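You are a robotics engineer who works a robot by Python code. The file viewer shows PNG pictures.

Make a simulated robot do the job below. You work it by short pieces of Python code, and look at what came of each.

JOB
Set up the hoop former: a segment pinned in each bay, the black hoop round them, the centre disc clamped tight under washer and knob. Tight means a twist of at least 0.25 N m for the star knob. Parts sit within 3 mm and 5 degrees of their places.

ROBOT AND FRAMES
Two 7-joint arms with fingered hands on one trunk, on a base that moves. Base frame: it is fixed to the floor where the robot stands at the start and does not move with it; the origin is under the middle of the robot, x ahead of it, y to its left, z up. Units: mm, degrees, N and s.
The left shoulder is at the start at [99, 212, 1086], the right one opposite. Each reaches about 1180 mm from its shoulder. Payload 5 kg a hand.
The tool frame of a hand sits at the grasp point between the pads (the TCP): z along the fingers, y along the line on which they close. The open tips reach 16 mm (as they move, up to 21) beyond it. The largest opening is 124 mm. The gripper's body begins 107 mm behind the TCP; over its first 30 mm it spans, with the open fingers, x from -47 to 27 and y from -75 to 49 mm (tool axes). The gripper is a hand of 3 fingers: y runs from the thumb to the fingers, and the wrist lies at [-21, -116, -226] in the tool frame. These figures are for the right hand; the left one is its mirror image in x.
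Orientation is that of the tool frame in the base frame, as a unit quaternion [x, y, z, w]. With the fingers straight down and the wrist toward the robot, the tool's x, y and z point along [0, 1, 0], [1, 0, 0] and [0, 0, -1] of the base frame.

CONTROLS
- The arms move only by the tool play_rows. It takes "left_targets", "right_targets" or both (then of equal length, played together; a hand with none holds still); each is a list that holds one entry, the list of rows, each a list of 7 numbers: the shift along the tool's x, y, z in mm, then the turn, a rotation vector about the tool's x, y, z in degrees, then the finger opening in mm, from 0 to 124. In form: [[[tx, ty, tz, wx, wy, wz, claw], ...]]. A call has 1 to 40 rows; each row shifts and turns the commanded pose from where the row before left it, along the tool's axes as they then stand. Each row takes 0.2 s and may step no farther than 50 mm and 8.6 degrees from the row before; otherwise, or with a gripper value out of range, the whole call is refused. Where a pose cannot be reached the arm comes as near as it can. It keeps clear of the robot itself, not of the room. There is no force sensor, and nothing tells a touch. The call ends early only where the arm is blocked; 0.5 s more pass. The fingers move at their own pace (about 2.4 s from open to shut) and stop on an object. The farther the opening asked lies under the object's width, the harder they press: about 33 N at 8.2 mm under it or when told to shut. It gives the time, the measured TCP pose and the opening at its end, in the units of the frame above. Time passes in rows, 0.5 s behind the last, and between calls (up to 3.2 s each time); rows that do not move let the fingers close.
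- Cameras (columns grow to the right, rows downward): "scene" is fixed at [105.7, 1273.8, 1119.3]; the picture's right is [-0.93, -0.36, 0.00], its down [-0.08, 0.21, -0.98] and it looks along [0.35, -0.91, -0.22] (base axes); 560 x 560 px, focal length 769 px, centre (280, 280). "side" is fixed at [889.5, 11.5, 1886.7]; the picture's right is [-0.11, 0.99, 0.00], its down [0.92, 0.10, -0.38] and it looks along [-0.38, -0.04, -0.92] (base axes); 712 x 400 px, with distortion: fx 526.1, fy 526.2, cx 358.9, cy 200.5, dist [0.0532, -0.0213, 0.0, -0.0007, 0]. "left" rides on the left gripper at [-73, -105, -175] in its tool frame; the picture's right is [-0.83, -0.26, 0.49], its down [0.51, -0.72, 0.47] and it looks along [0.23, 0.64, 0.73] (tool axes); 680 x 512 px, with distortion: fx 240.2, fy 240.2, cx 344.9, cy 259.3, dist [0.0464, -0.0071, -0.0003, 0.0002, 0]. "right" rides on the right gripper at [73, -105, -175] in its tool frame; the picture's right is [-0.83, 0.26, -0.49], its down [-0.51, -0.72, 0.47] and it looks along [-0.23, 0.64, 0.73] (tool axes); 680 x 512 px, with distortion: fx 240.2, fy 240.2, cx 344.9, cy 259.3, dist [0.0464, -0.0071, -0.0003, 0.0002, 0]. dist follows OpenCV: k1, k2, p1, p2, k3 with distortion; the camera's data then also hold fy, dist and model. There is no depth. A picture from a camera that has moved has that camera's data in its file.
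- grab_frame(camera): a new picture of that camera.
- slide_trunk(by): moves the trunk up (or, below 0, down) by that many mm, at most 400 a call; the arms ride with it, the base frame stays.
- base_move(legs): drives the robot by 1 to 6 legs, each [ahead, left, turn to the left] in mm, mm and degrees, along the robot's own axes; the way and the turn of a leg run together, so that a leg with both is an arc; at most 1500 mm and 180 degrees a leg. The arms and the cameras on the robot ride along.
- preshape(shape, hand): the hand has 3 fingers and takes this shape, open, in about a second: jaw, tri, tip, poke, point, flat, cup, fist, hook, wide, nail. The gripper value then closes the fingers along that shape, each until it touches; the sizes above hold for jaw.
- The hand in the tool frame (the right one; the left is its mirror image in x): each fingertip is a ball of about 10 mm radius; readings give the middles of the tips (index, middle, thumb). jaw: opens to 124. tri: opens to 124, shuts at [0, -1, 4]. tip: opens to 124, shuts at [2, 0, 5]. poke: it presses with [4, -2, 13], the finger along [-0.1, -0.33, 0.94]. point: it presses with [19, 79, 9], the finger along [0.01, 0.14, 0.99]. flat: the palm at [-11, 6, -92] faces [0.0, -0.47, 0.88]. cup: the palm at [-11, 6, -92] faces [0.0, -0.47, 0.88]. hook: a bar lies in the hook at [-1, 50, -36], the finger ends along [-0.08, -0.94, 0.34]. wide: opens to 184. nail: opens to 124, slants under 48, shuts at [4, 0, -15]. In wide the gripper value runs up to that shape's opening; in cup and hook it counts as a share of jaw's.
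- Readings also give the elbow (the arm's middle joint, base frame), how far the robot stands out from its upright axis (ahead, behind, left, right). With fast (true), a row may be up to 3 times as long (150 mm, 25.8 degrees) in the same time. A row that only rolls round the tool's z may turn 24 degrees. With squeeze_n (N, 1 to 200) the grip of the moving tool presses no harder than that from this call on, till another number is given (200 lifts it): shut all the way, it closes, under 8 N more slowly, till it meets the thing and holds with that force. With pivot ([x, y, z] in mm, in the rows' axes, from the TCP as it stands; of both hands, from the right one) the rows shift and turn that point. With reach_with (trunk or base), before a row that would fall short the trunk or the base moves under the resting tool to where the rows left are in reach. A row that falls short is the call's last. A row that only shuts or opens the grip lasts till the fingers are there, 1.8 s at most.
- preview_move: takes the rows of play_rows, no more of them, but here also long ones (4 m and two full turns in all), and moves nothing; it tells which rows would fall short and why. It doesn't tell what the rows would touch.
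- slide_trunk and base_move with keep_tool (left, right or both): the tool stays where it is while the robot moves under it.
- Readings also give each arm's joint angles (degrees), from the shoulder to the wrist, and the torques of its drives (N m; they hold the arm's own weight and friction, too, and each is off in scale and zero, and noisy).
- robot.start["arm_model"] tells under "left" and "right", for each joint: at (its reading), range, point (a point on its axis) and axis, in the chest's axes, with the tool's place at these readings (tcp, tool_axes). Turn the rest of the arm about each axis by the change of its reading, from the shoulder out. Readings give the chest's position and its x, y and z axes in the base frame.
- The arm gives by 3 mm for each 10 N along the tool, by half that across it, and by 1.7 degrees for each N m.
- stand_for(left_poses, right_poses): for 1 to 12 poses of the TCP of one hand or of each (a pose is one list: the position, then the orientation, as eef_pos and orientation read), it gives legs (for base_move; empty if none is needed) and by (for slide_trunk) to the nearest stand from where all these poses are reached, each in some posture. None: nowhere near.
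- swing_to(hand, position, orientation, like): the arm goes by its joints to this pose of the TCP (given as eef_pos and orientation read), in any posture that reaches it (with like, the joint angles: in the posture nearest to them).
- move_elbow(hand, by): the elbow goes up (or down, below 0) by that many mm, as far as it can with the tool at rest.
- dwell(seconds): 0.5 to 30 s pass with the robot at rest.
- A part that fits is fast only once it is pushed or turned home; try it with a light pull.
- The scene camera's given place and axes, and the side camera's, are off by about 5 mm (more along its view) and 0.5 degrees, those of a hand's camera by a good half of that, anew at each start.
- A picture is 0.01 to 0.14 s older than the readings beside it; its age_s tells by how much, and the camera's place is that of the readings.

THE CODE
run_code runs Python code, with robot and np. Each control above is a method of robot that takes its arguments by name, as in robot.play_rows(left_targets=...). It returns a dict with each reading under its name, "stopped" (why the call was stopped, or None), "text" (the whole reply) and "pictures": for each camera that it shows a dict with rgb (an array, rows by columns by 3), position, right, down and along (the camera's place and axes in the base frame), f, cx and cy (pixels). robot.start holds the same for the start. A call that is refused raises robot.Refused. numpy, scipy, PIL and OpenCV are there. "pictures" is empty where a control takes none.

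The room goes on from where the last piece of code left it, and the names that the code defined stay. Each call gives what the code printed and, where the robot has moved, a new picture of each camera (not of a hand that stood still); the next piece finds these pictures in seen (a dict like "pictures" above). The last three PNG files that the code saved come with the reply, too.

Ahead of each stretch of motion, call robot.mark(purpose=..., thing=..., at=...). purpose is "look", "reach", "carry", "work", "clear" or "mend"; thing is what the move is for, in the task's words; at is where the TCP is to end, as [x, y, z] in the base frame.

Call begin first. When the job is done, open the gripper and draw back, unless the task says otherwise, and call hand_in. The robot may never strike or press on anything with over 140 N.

Request:
begin()

```text
The code runs in /workdir/runs/start0.
t: 0.0
left_eef_pos: [513.3, 423.5, 1000.1]
left_orientation: [0.707, 0.707, 0.0, -0.001]
left_width: 123.8
left_shape: jaw
left_fingertips: [[-7.7, 70.8, 3.4], [16.0, 71.2, 5.3], [0.8, -72.0, 1.9]]
left_joint angles: [36.3, 72.0, 34.2, 137.3, 77.3, -97.7, 35.9]
left_joint torques: [11.96, 28.0, 11.23, -0.67, -0.61, 1.04, -0.02]
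left_elbow: [128.9, 673.5, 959.7]
right_eef_pos: [790.3, -147.8, 1049.7]
right_orientation: [0.708, 0.707, 0.0, -0.001]
right_width: 123.6
right_shape: jaw
right_fingertips: [[9.5, 71.1, 4.2], [-16.2, 72.6, 4.9], [1.1, -71.8, 1.7]]
right_joint angles: [103.3, 27.4, -32.1, 106.6, 41.8, -115.2, 40.1]
right_joint torques: [42.12, 2.49, 12.6, 5.41, -0.62, 0.68, 0.33]
right_elbow: [510.4, -415.8, 944.1]
trunk travel left (down, up): [-275.0, 288.0]
robot x, y, heading: [-1.9, 3.8, 0.2]
stands out: [887.0, 297.0, 765.0, 506.0]
chest position: [82.0, -0.1, 1097.6]
chest axes: [[0.8074, 0.0, -0.59], [0.0, 1.0, 0.0], [0.59, 0.0, 0.8074]]
at 0 s; pictures: scene, right, left, side
```

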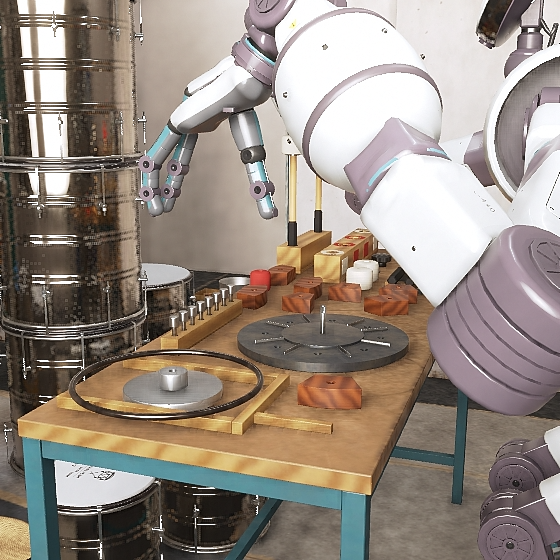

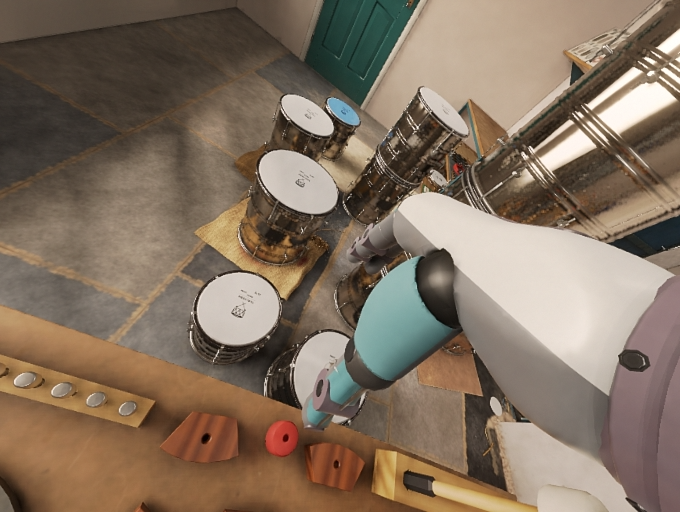

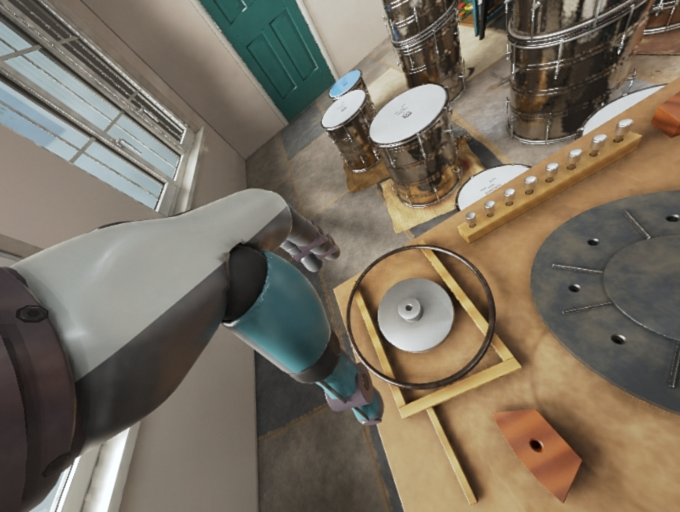

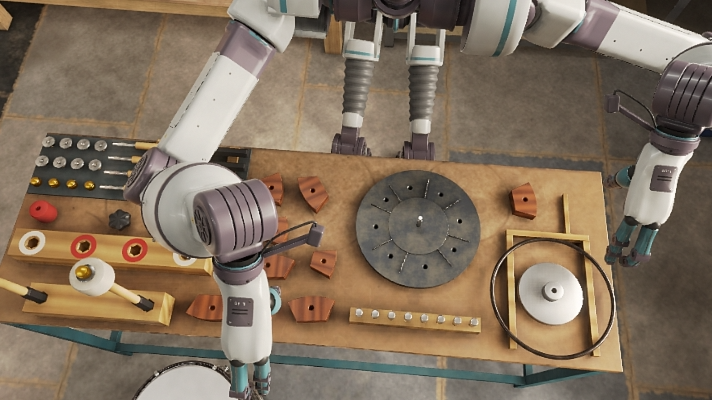

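```python
import numpy as np, cv2, os
from PIL import Image
print(robot.start.keys())
P=robot.start['pictures']
for k,v in P.items():
    print(k,{a:(b if a!='rgb' else b.shape) for a,b in v.items()})
print(robot.start['arm_model'])
def crop(p,box,s,name):
    im=Image.fromarray(p['rgb'] if isinstance(p,dict) else p).crop(box)
    im=im.resize((int(im.width*s),int(im.height*s)),Image.BICUBIC); im.save(name)
crop(P['side'],(0,110,360,380),4,'a.png')
crop(P['side'],(330,130,650,390),4,'b.png')
crop(P['scene'],(0,210,450,480),3,'c.png')
print(os.getcwd())
```

```text
dict_keys(['stopped', 'text', 't', 'left_eef_pos', 'left_orientation', 'left_width', 'left_shape', 'left_fingertips', 'left_joint angles', 'left_joint torques', 'left_elbow', 'right_eef_pos', 'right_orientation', 'right_width', 'right_shape', 'right_fingertips', 'right_joint angles', 'right_joint torques', 'right_elbow', 'trunk travel left (down, up)', 'robot x, y, heading', 'stands out', 'chest position', 'chest axes', 'pictures', 'arm_model'])
scene {'position': array([ 105.7, 1273.8, 1119.3]), 'right': array([-0.9346, -0.3557,  0.    ]), 'down': array([-0.0781,  0.2053, -0.9756]), 'along': array([ 0.347 , -0.9118, -0.2197]), 'f': 769.3, 'cx': 280.0, 'cy': 280.0, 'age_s': 0.013, 'rgb': (560, 560, 3)}
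right {'position': array([ 685.5,  -72.6, 1224.5]), 'right': array([ 0.2624, -0.8303,  0.4917]), 'down': array([-0.7218, -0.507 , -0.471 ]), 'along': array([ 0.6404, -0.2314, -0.7324]), 'f': 240.2, 'cx': 344.9, 'cy': 259.3, 'fy': 240.2, 'dist': array([ 0.0464, -0.0071, -0.0003,  0.0002,  0.    ]), 'model': 'radial', 'age_s': 0.014, 'rgb': (512, 680, 3)}
left {'position': array([ 408.8,  350.1, 1174.4]), 'right': array([-0.2616, -0.8301, -0.4923]), 'down': array([-0.7217,  0.507 , -0.4713]), 'along': array([ 0.6408,  0.232 , -0.7319]), 'f': 240.2, 'cx': 344.9, 'cy': 259.3, 'fy': 240.2, 'dist': array([ 0.0464, -0.0071, -0.0003,  0.0002,  0.    ]), 'model': 'radial', 'age_s': 0.031, 'rgb': (512, 680, 3)}
side {'position': array([ 889.5,   11.5, 1886.7]), 'right': array([-0.1092,  0.994 ,  0.    ]), 'down': array([ 0.9188,  0.1009, -0.3817]), 'along': array([-0.3794, -0.0417, -0.9243]), 'f': 526.1, 'cx': 358.9, 'cy': 200.5, 'fy': 526.2, 'dist': array([ 0.0532, -0.0213,  0.    , -0.0007,  0.    ]), 'model': 'radial', 'age_s': 0.036, 'rgb': (400, 712, 3)}
{'left': {'at': [36.25, 72.05, 34.21, 137.29, 77.32, -97.73, 35.94], 'range': [[-66.0, 170.0], [-23.0, 147.0], [-147.0, 147.0], [2.0, 144.0], [-164.0, 164.0], [-115.0, 115.0], [-172.0, 172.0]], 'point': [[20.0, 127.9, 0.0], [20.0, 211.7, 0.0], [46.2, 348.3, -35.7], [119.8, 673.1, -85.9], [148.1, 618.6, 46.4], [179.3, 444.0, 288.7], [232.0, 444.0, 272.8]], 'axis': [[0.0, -1.0, 0.0], [0.8064, 0.0, 0.5914], [-0.1823, -0.9513, 0.2485], [0.9186, -0.2549, -0.3019], [-0.1038, 0.5815, -0.8069], [-0.1702, -0.8097, -0.5616], [-0.9571, 0.0001, 0.2898]], 'slides': [False, False, False, False, False, False, False], 'tcp': [405.9, 422.6, 174.9], 'tool_axes': [[0.0001, 1.0, -0.0001], [0.8075, 0.0, 0.5899], [0.5899, -0.0002, -0.8075]]}, 'right':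 {'at': [103.32, 27.37, -32.07, 106.6, 41.83, -115.17, 40.12], 'range': [[-66.0, 170.0], [-23.0, 147.0], [-147.0, 147.0], [2.0, 144.0], [-164.0, 164.0], [-115.0, 115.0], [-172.0, 172.0]], 'point': [[20.0, -128.0, 0.0], [20.0, -211.7, 0.0], [144.0, -277.7, 29.4], [434.9, -414.7, 129.5], [435.9, -343.3, 256.6], [374.0, -168.2, 492.5], [426.6, -168.2, 476.6]], 'axis': [[0.0, -1.0, 0.0], [0.2304, 0.0, -0.9731], [0.8642, -0.4597, 0.2046], [-0.5014, -0.7525, 0.4269], [-0.2064, 0.5832, 0.7856], [0.1867, -0.7647, 0.6167], [0.9571, 0.0, -0.2898]], 'slides': [False, False, False, False, False, False, False], 'tcp': [600.5, -146.8, 378.8], 'tool_axes': [[0.0, 1.0, 0.0], [0.8074, -0.0001, 0.59], [0.59, 0.0, -0.8074]]}}
/workdir/runs/start0
at 0 s; pictures: a.png, b.png, c.png
```

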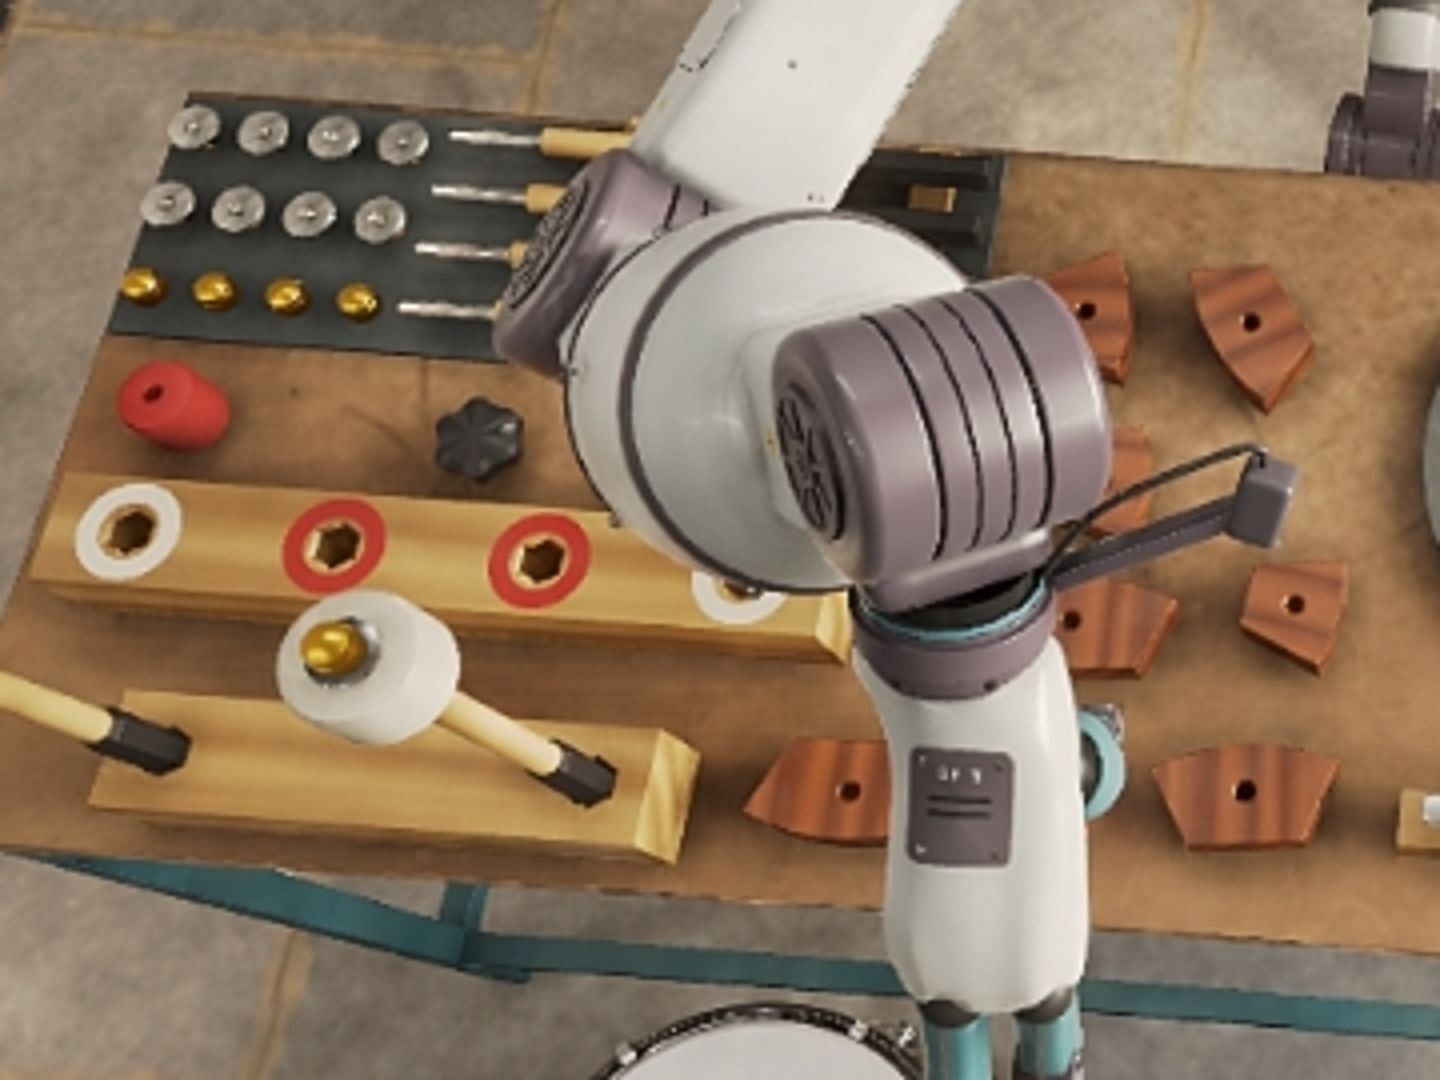

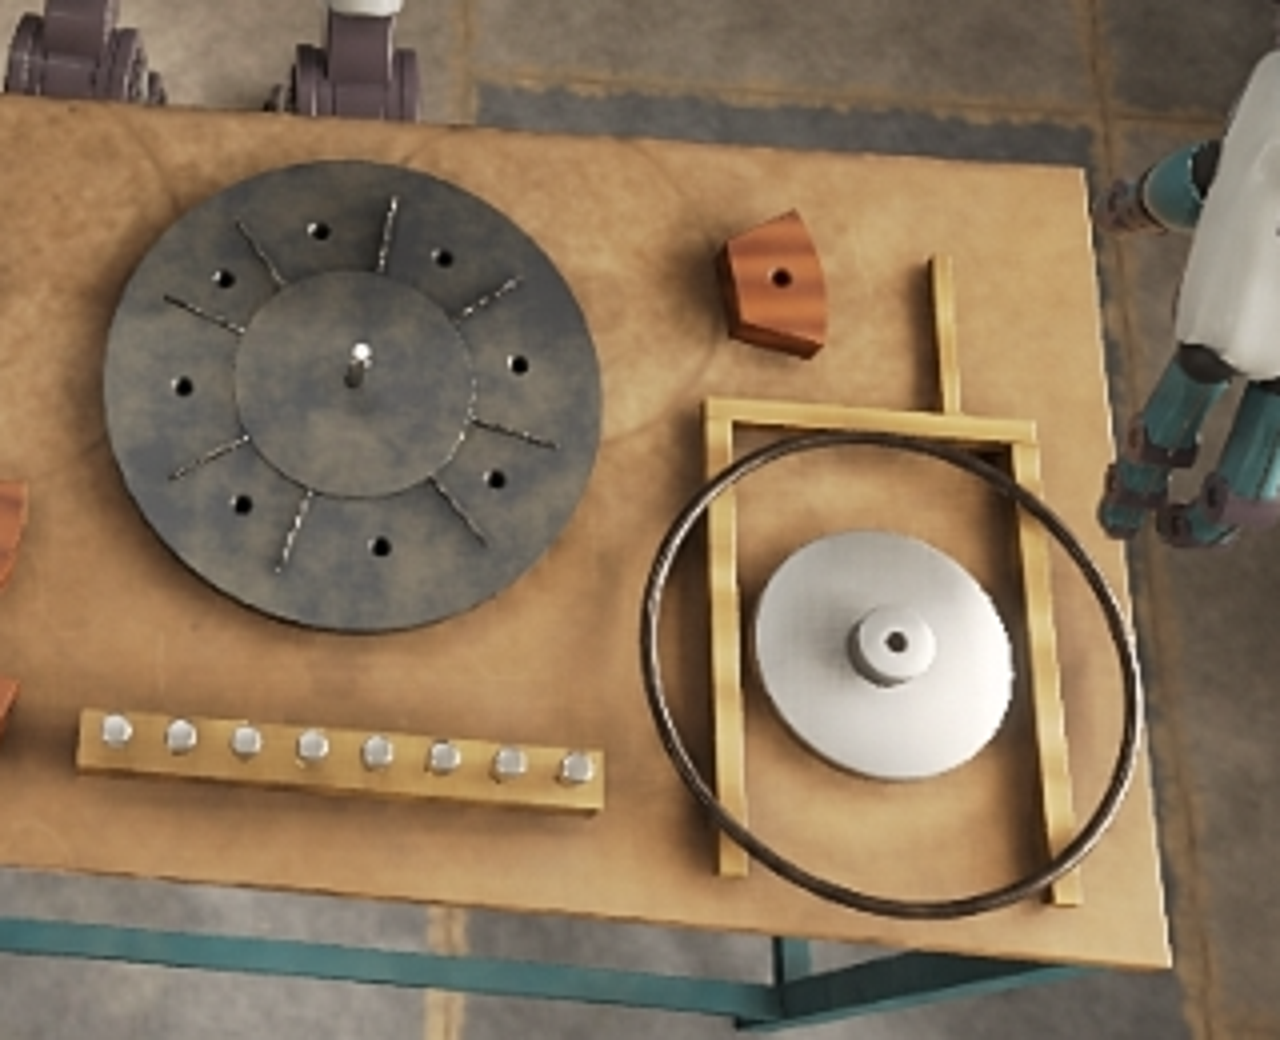

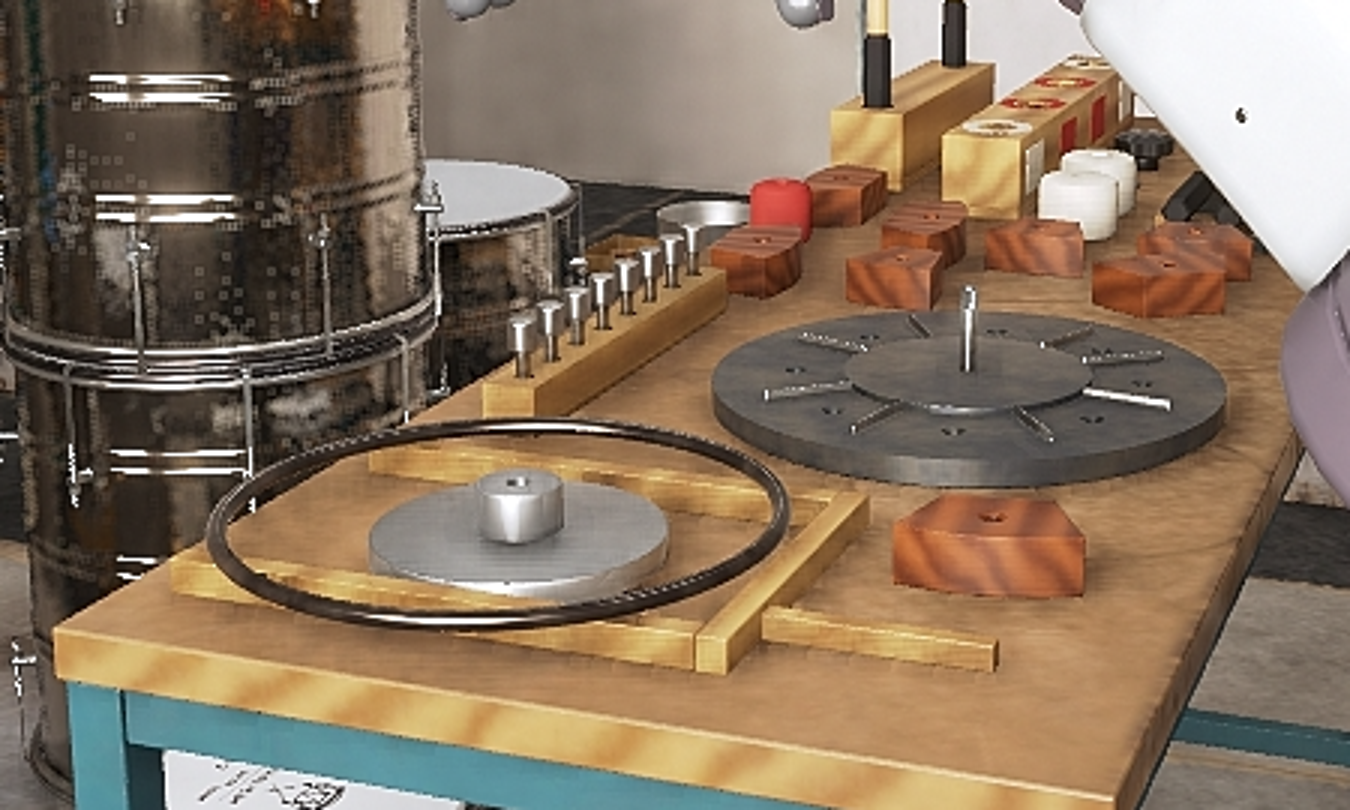

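```python
from scipy.spatial.transform import Rotation as Rot
from scipy.optimize import least_squares
np.set_printoptions(precision=1,suppress=True,linewidth=160)
def camK(p):
    K=np.array([[p['f'],0,p['cx']],[0,p.get('fy',p['f']),p['cy']],[0,0,1.]])
    d=np.array(p.get('dist',np.zeros(5)),float)
    R=np.array([p['right'],p['down'],p['along']],float)
    u,s,vt=np.linalg.svd(R); R=u@vt
    return K,d,R,np.array(p['position'],float)
def proj(p,X):
    K,d,R,C=camK(p); X=np.atleast_2d(np.array(X,float))
    Y=(X-C)@R.T
    x=Y[:,0]/Y[:,2]; y=Y[:,1]/Y[:,2]; r2=x*x+y*y
    k=1+d[0]*r2+d[1]*r2**2+d[4]*r2**3
    xd=x*k+2*d[2]*x*y+d[3]*(r2+2*x*x); yd=y*k+d[2]*(r2+2*y*y)+2*d[3]*x*y
    return np.c_[K[0,0]*xd+K[0,2],K[1,1]*yd+K[1,2]]
def ray(p,uv):
    K,d,R,C=camK(p); uv=np.atleast_2d(np.array(uv,float))
    xd=(uv[:,0]-K[0,2])/K[0,0]; yd=(uv[:,1]-K[1,2])/K[1,1]
    x,y=xd.copy(),yd.copy()
    for i in range(30):
        r2=x*x+y*y; k=1+d[0]*r2+d[1]*r2**2+d[4]*r2**3
        x=(xd-2*d[2]*x*y-d[3]*(r2+2*x*x))/k; y=(yd-d[2]*(r2+2*y*y)-2*d[3]*x*y)/k
    D=np.c_[x,y,np.ones(len(x))]@R
    return C,D/np.linalg.norm(D,axis=1)[:,None]
def onz(p,uv,z):
    C,D=ray(p,uv); t=(z-C[2])/D[:,2]
    return C+D*t[:,None]
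def tri(obs):
    A=np.zeros((3,3));b=np.zeros(3)
    for p,uv in obs:
        C,D=ray(p,uv);D=D[0];M=np.eye(3)-np.outer(D,D);A+=M;b+=M@C
    X=np.linalg.solve(A,b)
    return X,[ (proj(p,X)[0]-np.array(uv)).round(1).tolist() for p,uv in obs]
def cropg(p,box,s,name,step=10,pts=None,lines=None):
    # enlarged crop with pixel-index ticks
    im=p['rgb'] if isinstance(p,dict) else p
    x0,y0,x1,y1=box
    M=np.array([[s,0,(0.5-x0)*s-0.5],[0,s,(0.5-y0)*s-0.5]],float)
    c=cv2.warpAffine(np.ascontiguousarray(im),M,(int((x1-x0)*s),int((y1-y0)*s)),flags=cv2.INTER_CUBIC)
    f=lambda u,v:(int(round((u+0.5-x0)*s-0.5)),int(round((v+0.5-y0)*s-0.5)))
    if step:
        for x in range((x0//step+1)*step,x1,step):
            X=f(x,0)[0]; cv2.line(c,(X,0),(X,8),(255,255,0),1); cv2.putText(c,str(x),(X-12,20),0,0.38,(255,255,0),1)
        for y in range((y0//step+1)*step,y1,step):
            Y=f(0,y)[1]; cv2.line(c,(0,Y),(8,Y),(255,255,0),1); cv2.putText(c,str(y),(10,Y+4),0,0.38,(255,255,0),1)
    if pts is not None:
        for u,v in pts:
            if np.isfinite(u) and abs(u)<5000 and abs(v)<5000: cv2.drawMarker(c,f(u,v),(0,255,0),cv2.MARKER_CROSS,9,1)
    if lines is not None:
        for L in lines:
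            cv2.polylines(c,[np.array([f(u,v) for u,v in L],np.int32)],False,(0,255,255),1,cv2.LINE_AA)
    if name: Image.fromarray(c).save(name)
    return c
S0=P
cropg(P['left'],(330,80,680,512),3,'a.png',20)
cropg(P['right'],(0,330,460,512),3,'b.png',20)
cropg(P['scene'],(200,220,440,400),6,'c.png',10)
```

```text
at 0 s; pictures: a.png, b.png, c.png
```

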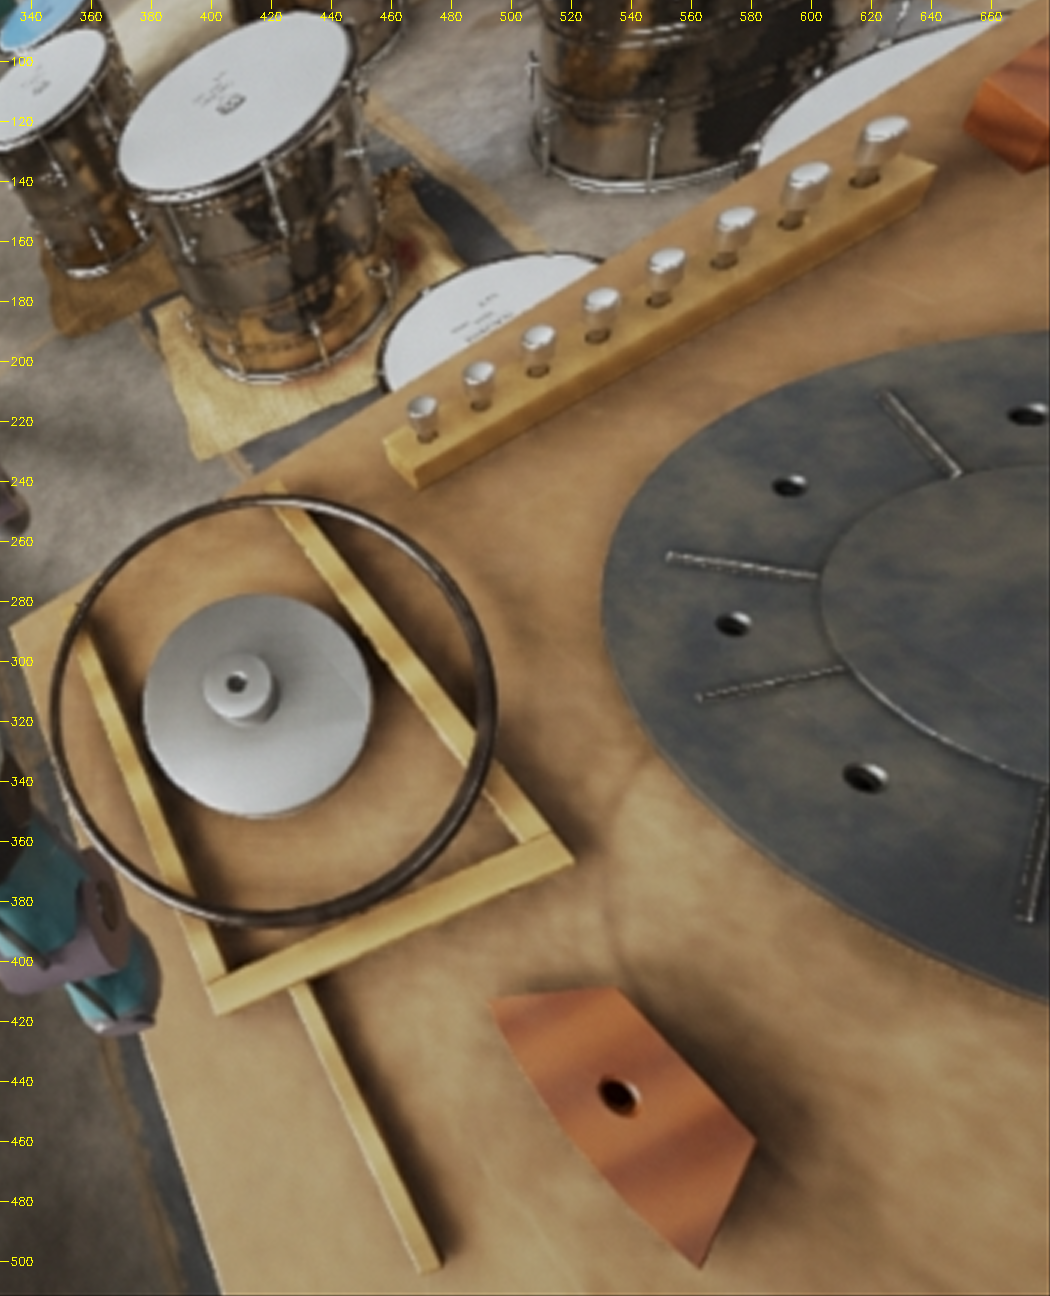

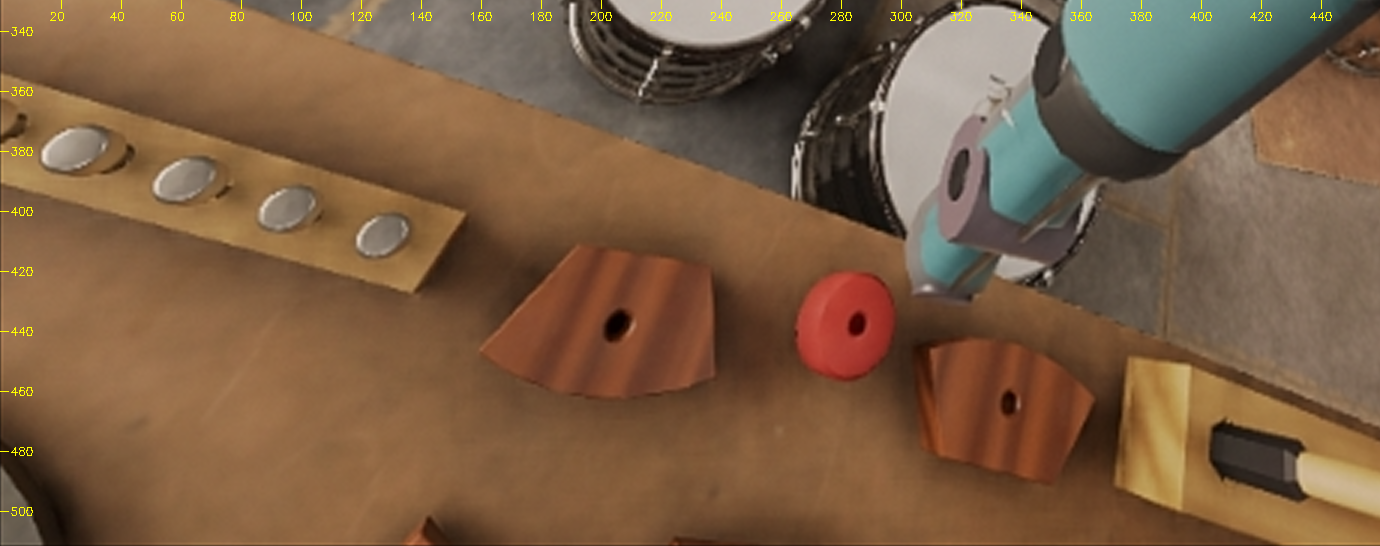

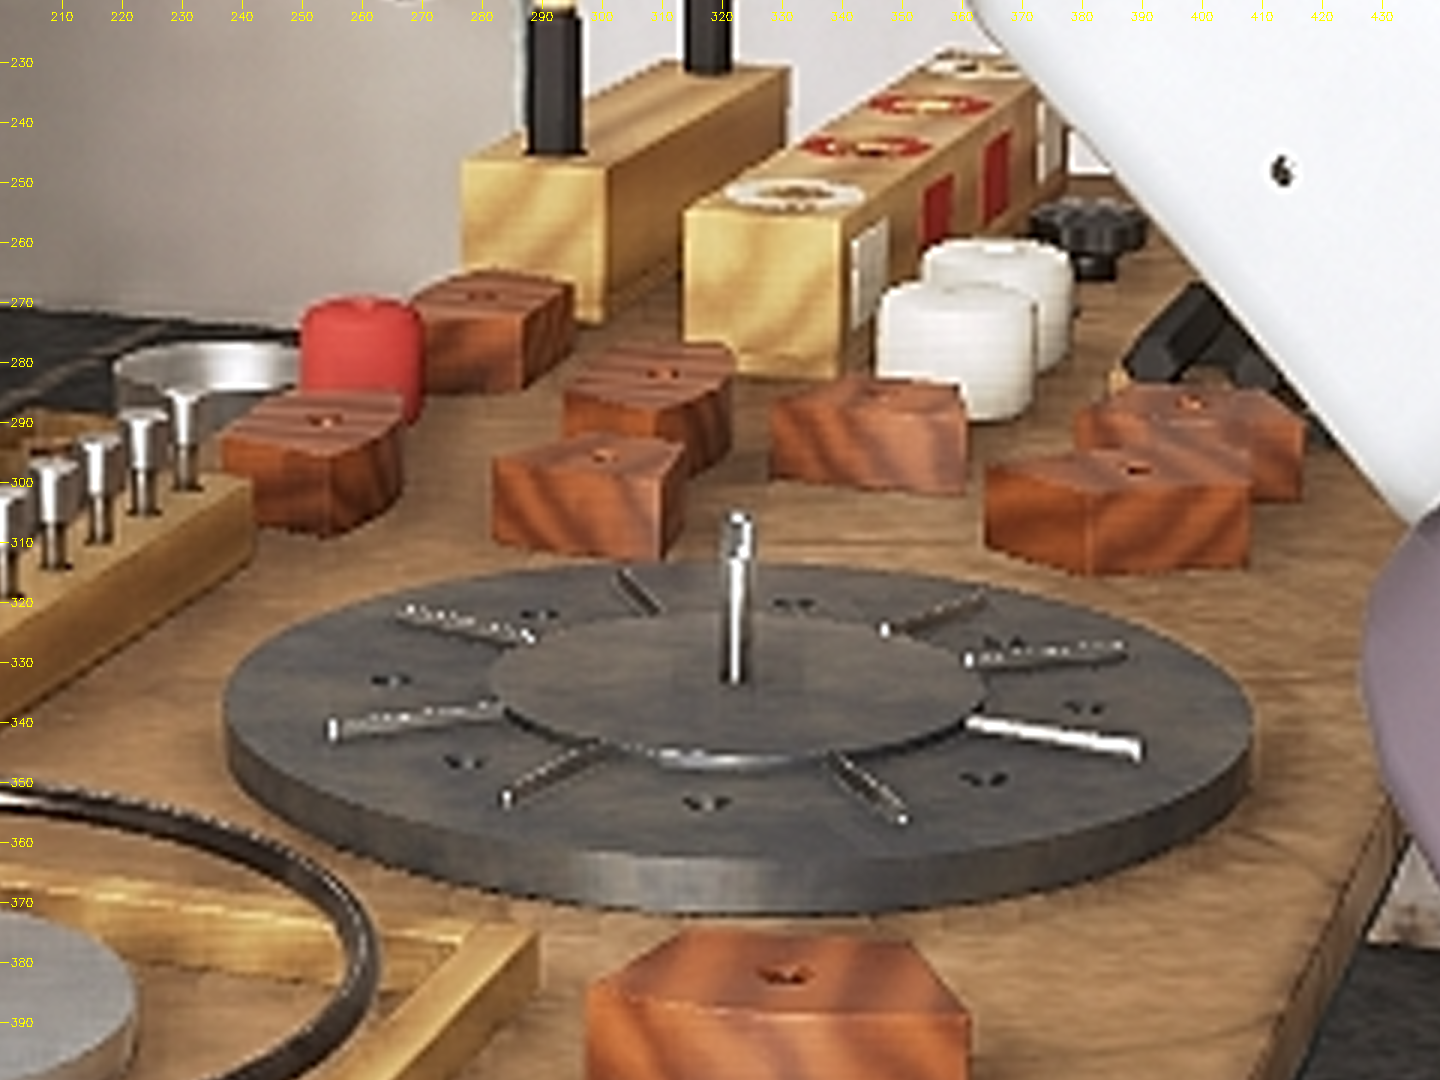

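```python
cropg(P['side'],(350,160,490,300),9,'a.png',10)
cropg(P['side'],(480,170,630,380),6,'b.png',10)
cropg(P['scene'],(10,280,350,450),4.5,'c.png',10)
```

```text
at 0 s; pictures: a.png, b.png, c.png
```

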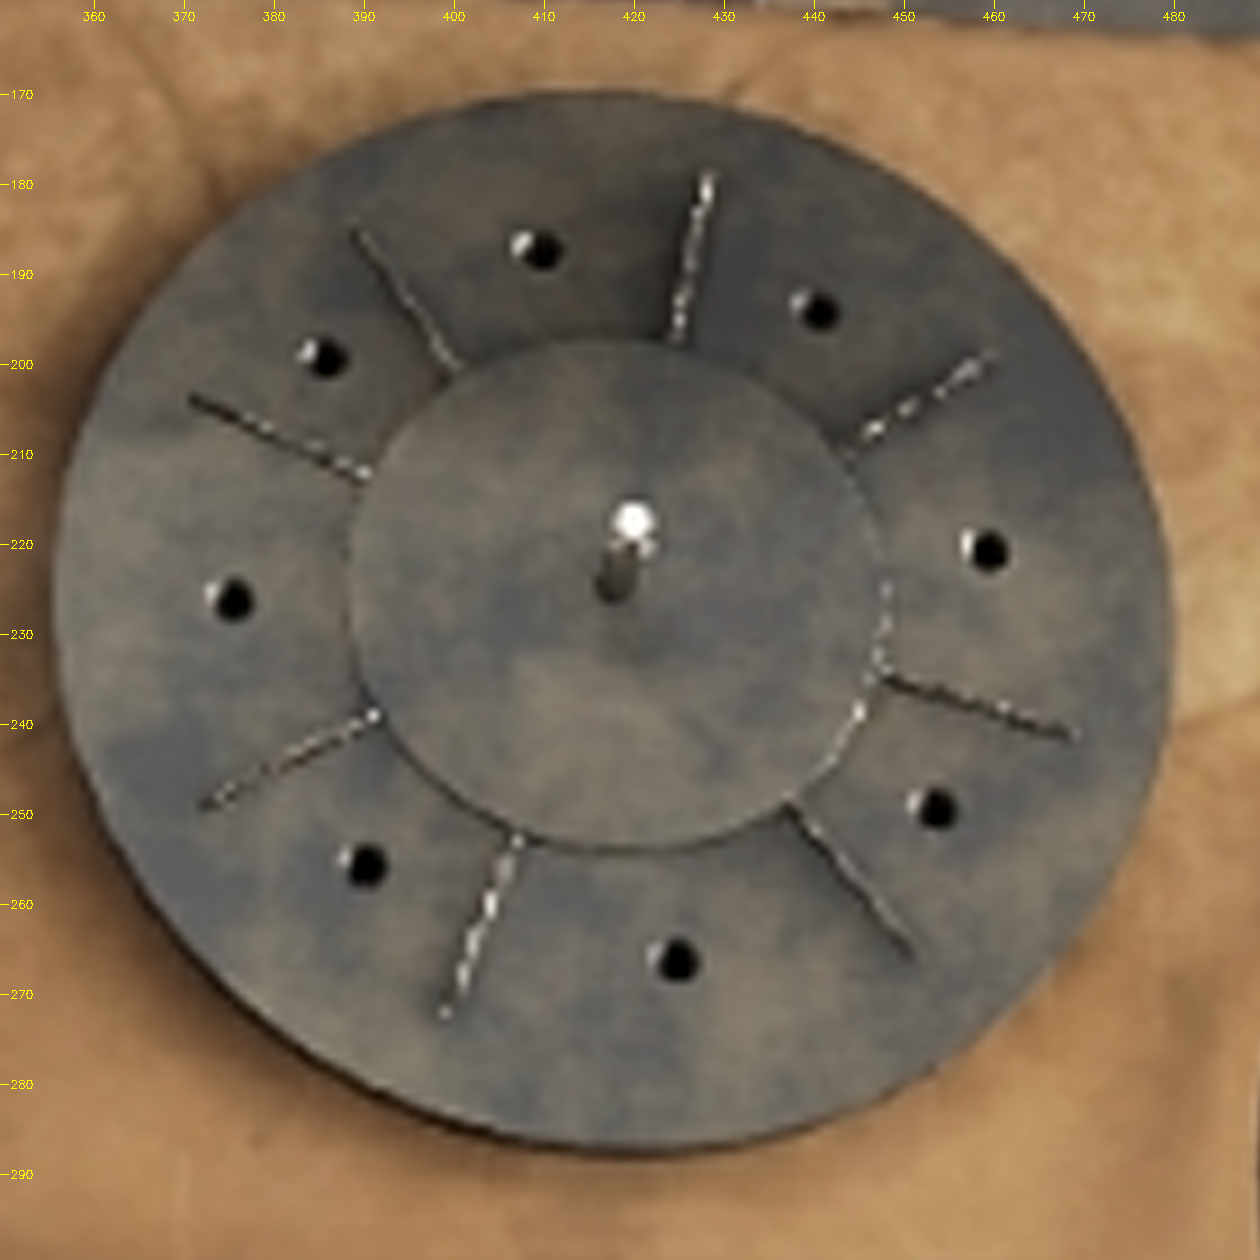

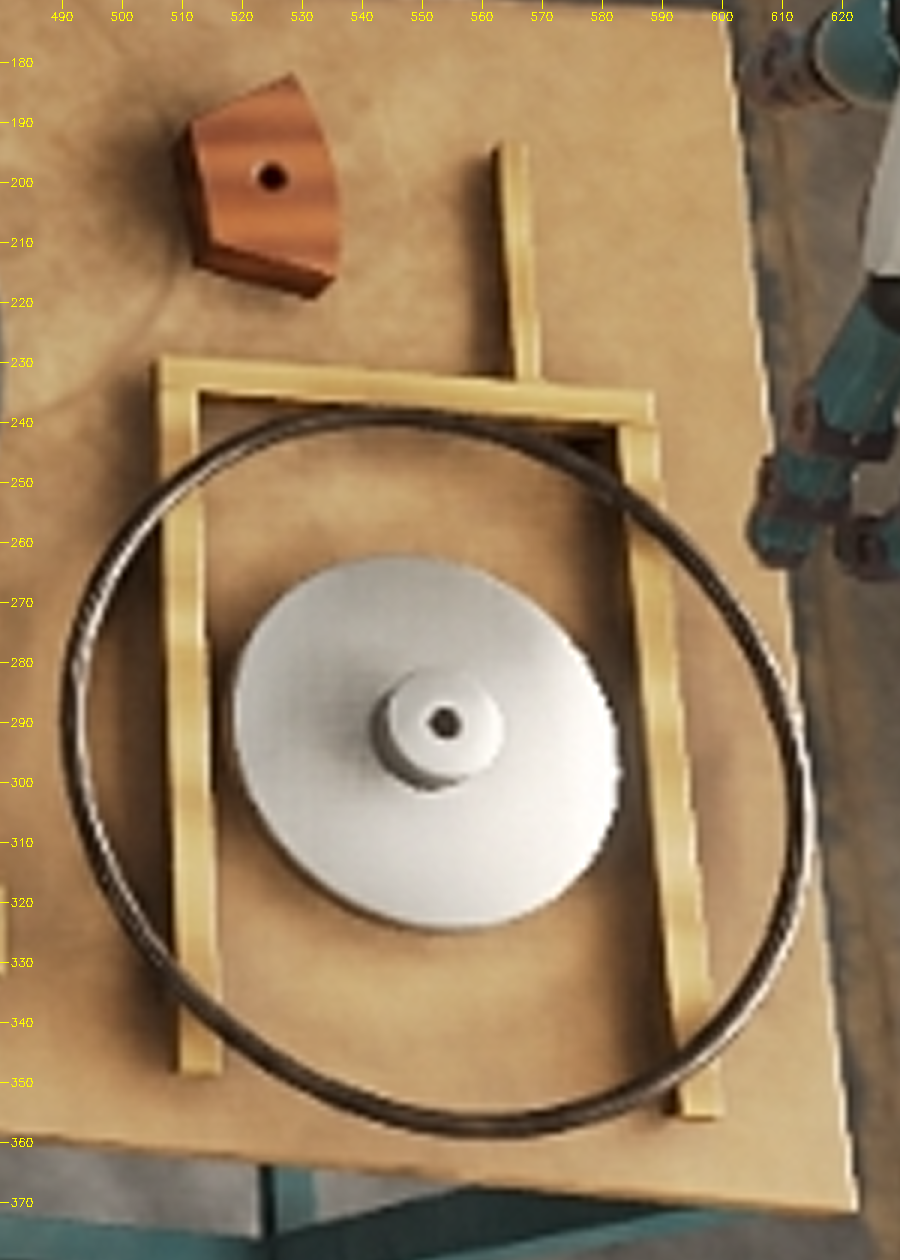

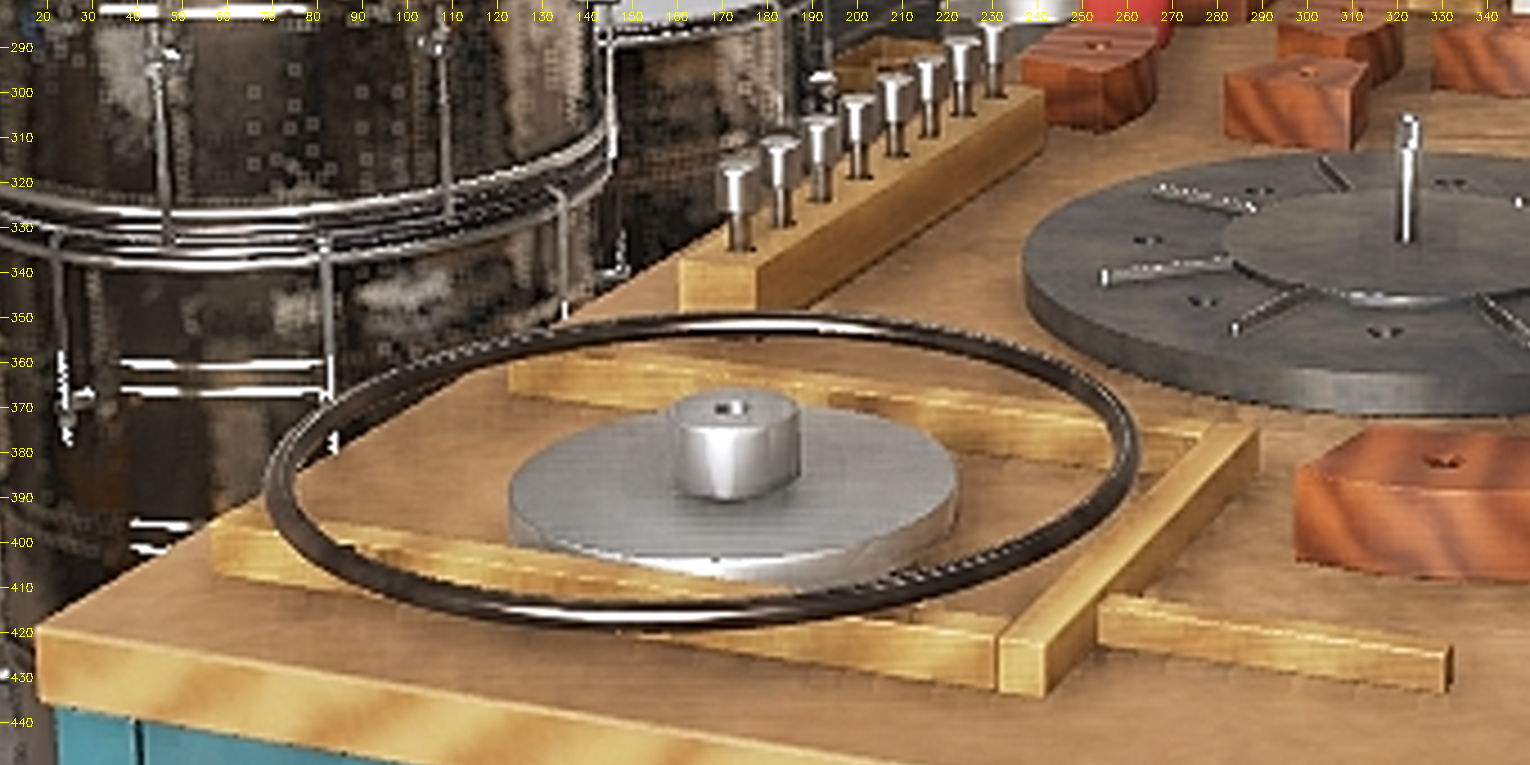

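```python
def px(X,Y,x0,y0,s): return ((X+0.5)/s+x0-0.5,(Y+0.5)/s+y0-0.5)
sd=lambda X,Y:px(X,Y,350,160,9); sc=lambda X,Y:px(X,Y,200,220,6); lf=lambda X,Y:px(X,Y,330,80,3); rt=lambda X,Y:px(X,Y,0,330,3)
sd2=lambda X,Y:px(X,Y,480,170,6); sc2=lambda X,Y:px(X,Y,10,280,4.5); sd3=lambda X,Y:px(X,Y,330,130,4); sd4=lambda X,Y:px(X,Y,0,110,4)
F={}
Hs=[(537,250),(815,310),(985,549),(933,807),(674,960),(362,864),(230,599),(322,357)]
Hc=[(1085,707),(983,778),(707,803),(464,762),(390,680),(538,613),(793,603),(1005,640)]
Hl={2:(865,777),3:(733,623),4:(789,486),5:(1027,413)}
for i in range(8):
    F['H%d'%i]={'side':sd(*Hs[i]),'scene':sc(*Hc[i])}
    if i in Hl: F['H%d'%i]['left']=lf(*Hl[i])
F['studtop']={'side':sd(633,520),'scene':sc(738,516)}
F['studbase']={'side':sd(613,585),'scene':sc(735,680)}
F['dischole']={'side':sd2(444,722),'scene':sc2(731,408),'left':lf(236,683)}
F['segLhole']={'side':sd2(270,176),'scene':sc2(1443,460),'left':lf(618,1096)}
F['tablecorner']={'side':sd2(858,1211),'scene':sc2(37,628),'left':lf(10,628)}
pins_s=[(116,730),(181,735),(246,740),(312,745),(378,751),(444,756),(510,762),(576,767)]
pins_c=[(994,28),(963,43),(929,61),(895,79),(857,100),(820,121),(780,143),(738,167)]
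pins_l=[(885,127),(810,174),(737,218),(667,260),(602,299),(539,336),(479,372),(423,406)]
pins_r={0:(383,235),1:(287,208),2:(184,179),3:(75,149)}
for i in range(8):
    F['pin%d'%i]={'side':sd3(*pins_s[i]),'scene':sc2(*pins_c[i]),'left':lf(*pins_l[i])}
    if i in pins_r: F['pin%d'%i]['right']=rt(*pins_r[i])
F['segA']={'side':sd4(1245,790),'scene':sc(323,420),'right':rt(618,325)}
F['segB']={'side':sd4(848,790),'scene':sc(482,296),'right':rt(1010,402)}
F['segC']={'side':sd4(1294,603),'scene':sc(602,455)}
F['segD']={'side':sd4(1070,620),'scene':sc(662,372)}
F['segE']={'side':sd4(1250,320),'scene':sc(1137,467)}
F['segF']={'side':sd4(1085,311),'scene':sc(1190,402)}
F['knob']={'side':sd4(478,436),'scene':sc(1087,208)}
for k,o in F.items():
    X,r=tri([(P[c],uv) for c,uv in o.items()]); print(k,X,list(o),r)
```

```text
H0 [380.4  75.9 749.6] ['side', 'scene'] [[0.4, 1.6], [2.3, -0.9]]
H1 [389.8 149.1 750. ] ['side', 'scene'] [[0.4, 1.7], [2.4, -0.9]]
H2 [449.5 196.4 749.3] ['side', 'scene', 'left'] [[0.8, 1.1], [2.8, -0.0], [-0.8, -1.8]]
H3 [520.  186.1 749.1] ['side', 'scene', 'left'] [[0.9, 1.3], [2.9, 0.1], [-0.7, -1.4]]
H4 [566.  124.2 749. ] ['side', 'scene', 'left'] [[0.8, 1.1], [2.7, 0.3], [-0.7, -1.5]]
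H5 [550.6  45.6 749.5] ['side', 'scene', 'left'] [[0.8, 1.3], [2.7, 0.1], [-0.8, -1.5]]
H6 [485.8   5.5 750.1] ['side', 'scene'] [[0.4, 1.7], [2.1, -0.7]]
H7 [417.   22.6 750.4] ['side', 'scene'] [[0.4, 1.6], [2.1, -0.8]]
studtop [472.9 101.7 801.3] ['side', 'scene'] [[0.5, 1.7], [2.2, -0.7]]
studbase [473.  101.7 754.4] ['side', 'scene'] [[0.5, 1.7], [2.3, -0.7]]
dischole [592.1 398.2 769.8] ['side', 'scene', 'left'] [[1.0, 0.8], [2.5, 0.5], [-0.2, -1.0]]
segLhole [384.3 342.3 762.2] ['side', 'scene', 'left'] [[1.0, 0.9], [3.0, -0.2], [-0.4, -2.4]]
tablecorner [735.7 543.1 734. ] ['side', 'scene', 'left'] [[0.5, -0.1], [1.2, 1.0], [-0.2, -0.7]]
pin0 [687.5 -11.7 790.4] ['side', 'scene', 'left', 'right'] [[-0.2, -0.2], [3.5, 0.3], [1.2, -0.2], [1.8, -7.8]]
pin1 [686.2  22.2 790.8] ['side', 'scene', 'left', 'right'] [[-0.1, -0.3], [3.5, 0.7], [1.1, -0.7], [2.1, -7.6]]
pin2 [685.1  56.1 790.7] ['side', 'scene', 'left', 'right'] [[0.1, -0.2], [3.7, 0.9], [1.1, -0.7], [2.6, -7.7]]
pin3 [683.9  90.  790.8] ['side', 'scene', 'left', 'right'] [[0.0, -0.2], [3.6, 1.2], [1.4, -0.9], [2.4, -8.1]]
pin4 [685.4 125.3 791.5] ['side', 'scene', 'left'] [[0.6, 0.9], [2.3, 0.7], [-0.9, -1.2]]
pin5 [684.2 159.2 791.8] ['side', 'scene', 'left'] [[0.7, 0.9], [2.1, 0.6], [-0.6, -1.1]]
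pin6 [683.2 193.  791.7] ['side', 'scene', 'left'] [[0.8, 0.8], [2.0, 0.8], [-0.4, -1.2]]
pin7 [682.  226.6 791.6] ['side', 'scene', 'left'] [[0.8, 0.9], [2.2, 0.7], [-0.5, -1.0]]
segA [ 683.1 -114.2  761.7] ['side', 'scene', 'right'] [[-0.1, 0.0], [3.7, -0.3], [1.0, -6.8]]
segB [ 705.6 -322.2  762.4] ['side', 'scene', 'right'] [[0.3, 0.2], [3.2, -0.6], [-0.3, -5.6]]
segC [ 582.8 -100.3  762.4] ['side', 'scene'] [[0.5, 1.9], [2.1, -0.6]]
segD [ 604.4 -221.5  762.2] ['side', 'scene'] [[0.4, 1.4], [1.4, -0.5]]
segE [ 417.4 -148.9  762.3] ['side', 'scene'] [[0.4, 2.0], [2.2, -0.9]]
segF [ 421.7 -245.3  762.2] ['side', 'scene'] [[0.3, 1.8], [1.9, -0.8]]
knob [ 535.7 -568.9  764.2] ['side', 'scene'] [[0.4, 1.8], [1.5, -0.7]]
at 0 s; pictures: none, as the robot has not moved
```

```python
ribs_o=[(708,175),(992,355),(1075,737),(912,958),(445,1015),(203,807),(190,398),(354,230)]
ribs_i=[(677,342),(848,445),(885,680),(787,803),(518,838),(378,714),(368,474),(458,372)]
Hw=np.array([onz(P['side'],sd(*h),749.5)[0] for h in Hs])
def circfit(Q):
    A=np.c_[2*Q[:,:2],np.ones(len(Q))]; s=np.linalg.lstsq(A,(Q[:,:2]**2).sum(1),rcond=None)[0]
    return s[:2],np.sqrt(s[2]+s[0]**2+s[1]**2)
c,r=circfit(Hw); print(c,r,np.linalg.norm(Hw[:,:2]-c,axis=1))
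ang=lambda Q,c:np.degrees(np.arctan2(Q[:,1]-c[1],Q[:,0]-c[0]))
print('holes',ang(Hw,c))
Ro=np.array([onz(P['side'],sd(*h),753)[0] for h in ribs_o]);Ri=np.array([onz(P['side'],sd(*h),753)[0] for h in ribs_i])
print(ang(Ro,c),ang(Ri,c),np.linalg.norm(Ro[:,:2]-c,axis=1),np.linalg.norm(Ri[:,:2]-c,axis=1))
a=ang(Ro,c); print('widths',[(a[i-1]-a[i])%360 for i in range(8)])
def ortho(p,z,xr,yr,s,name=None,grid=20,pts=None,lines=None):
    # top view: up = +x, left = +y
    H=int((xr[1]-xr[0])*s);W=int((yr[1]-yr[0])*s)
    xx=xr[1]-(np.arange(H)+.5)/s; yy=yr[1]-(np.arange(W)+.5)/s
    X,Y=np.meshgrid(xx,yy,indexing='ij')
    Q=np.c_[X.ravel(),Y.ravel(),np.full(X.size,z)]
    uv=proj(p,Q); K,d,R,C=camK(p); Yc=(Q-C)@R.T
    bad=(Yc[:,2]<1)|((Yc[:,0]**2+Yc[:,1]**2)>4.5*Yc[:,2]**2); uv[bad]=-10
    uv=uv.astype(np.float32)
    im=cv2.remap(np.ascontiguousarray(p['rgb']),uv[:,0].reshape(H,W),uv[:,1].reshape(H,W),cv2.INTER_CUBIC)
    f=lambda x,y:(int(round((yr[1]-y)*s-.5)),int(round((xr[1]-x)*s-.5)))
    if grid:
        for x in range(int(xr[0]//grid+1)*grid,int(xr[1]),grid):
            v=f(x,0)[1]; cv2.line(im,(0,v),(8,v),(255,255,0),1); cv2.putText(im,str(x),(10,v+4),0,0.38,(255,255,0),1)
        for y in range(int(yr[0]//grid+1)*grid,int(yr[1]),grid):
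            u=f(0,y)[0]; cv2.line(im,(u,0),(u,8),(255,255,0),1); cv2.putText(im,str(y),(u-12,20),0,0.38,(255,255,0),1)
    if pts is not None:
        for q in pts: cv2.drawMarker(im,f(q[0],q[1]),(0,255,0),cv2.MARKER_CROSS,9,1)
    if lines is not None:
        for L in lines: cv2.polylines(im,[np.array([f(q[0],q[1]) for q in L],np.int32)],False,(0,255,255),1,cv2.LINE_AA)
    if name: Image.fromarray(im).save(name)
    return im
ortho(P['side'],762,(300,780),(-760,600),1.2,'a.png',50)
ortho(P['side'],762,(340,760),(-400,-40),3,'b.png',20);
```

```text
[469.4 100.1] 96.75120221260039 [96.5 96.7 96.9 96.6 96.9 96.6 96.8 97. ]
holes [-164.8  150.3  103.3   60.3   13.2  -35.8  -82.7 -125.8]
[ 171.5  128.6   77.2   42.1  -16.   -54.6 -109.8 -141.3] [ 169.9  128.3   76.3   42.3  -15.2  -54.4 -110.6 -141.7] [119.3 119.8 120.9 119.  120.  119.3 118.6 117.9] [70.6 73.6 72.1 70.3 70.9 68.8 68.5 69.9]
widths [np.float64(47.12801235500581), np.float64(42.92345012078064), np.float64(51.42216786596843), np.float64(35.07997418819553), np.float64(58.11357471638564), np.float64(38.62227553421366), np.float64(55.12557988683617), np.float64(31.584965332614146)]
at 0 s; pictures: a.png, b.png
```

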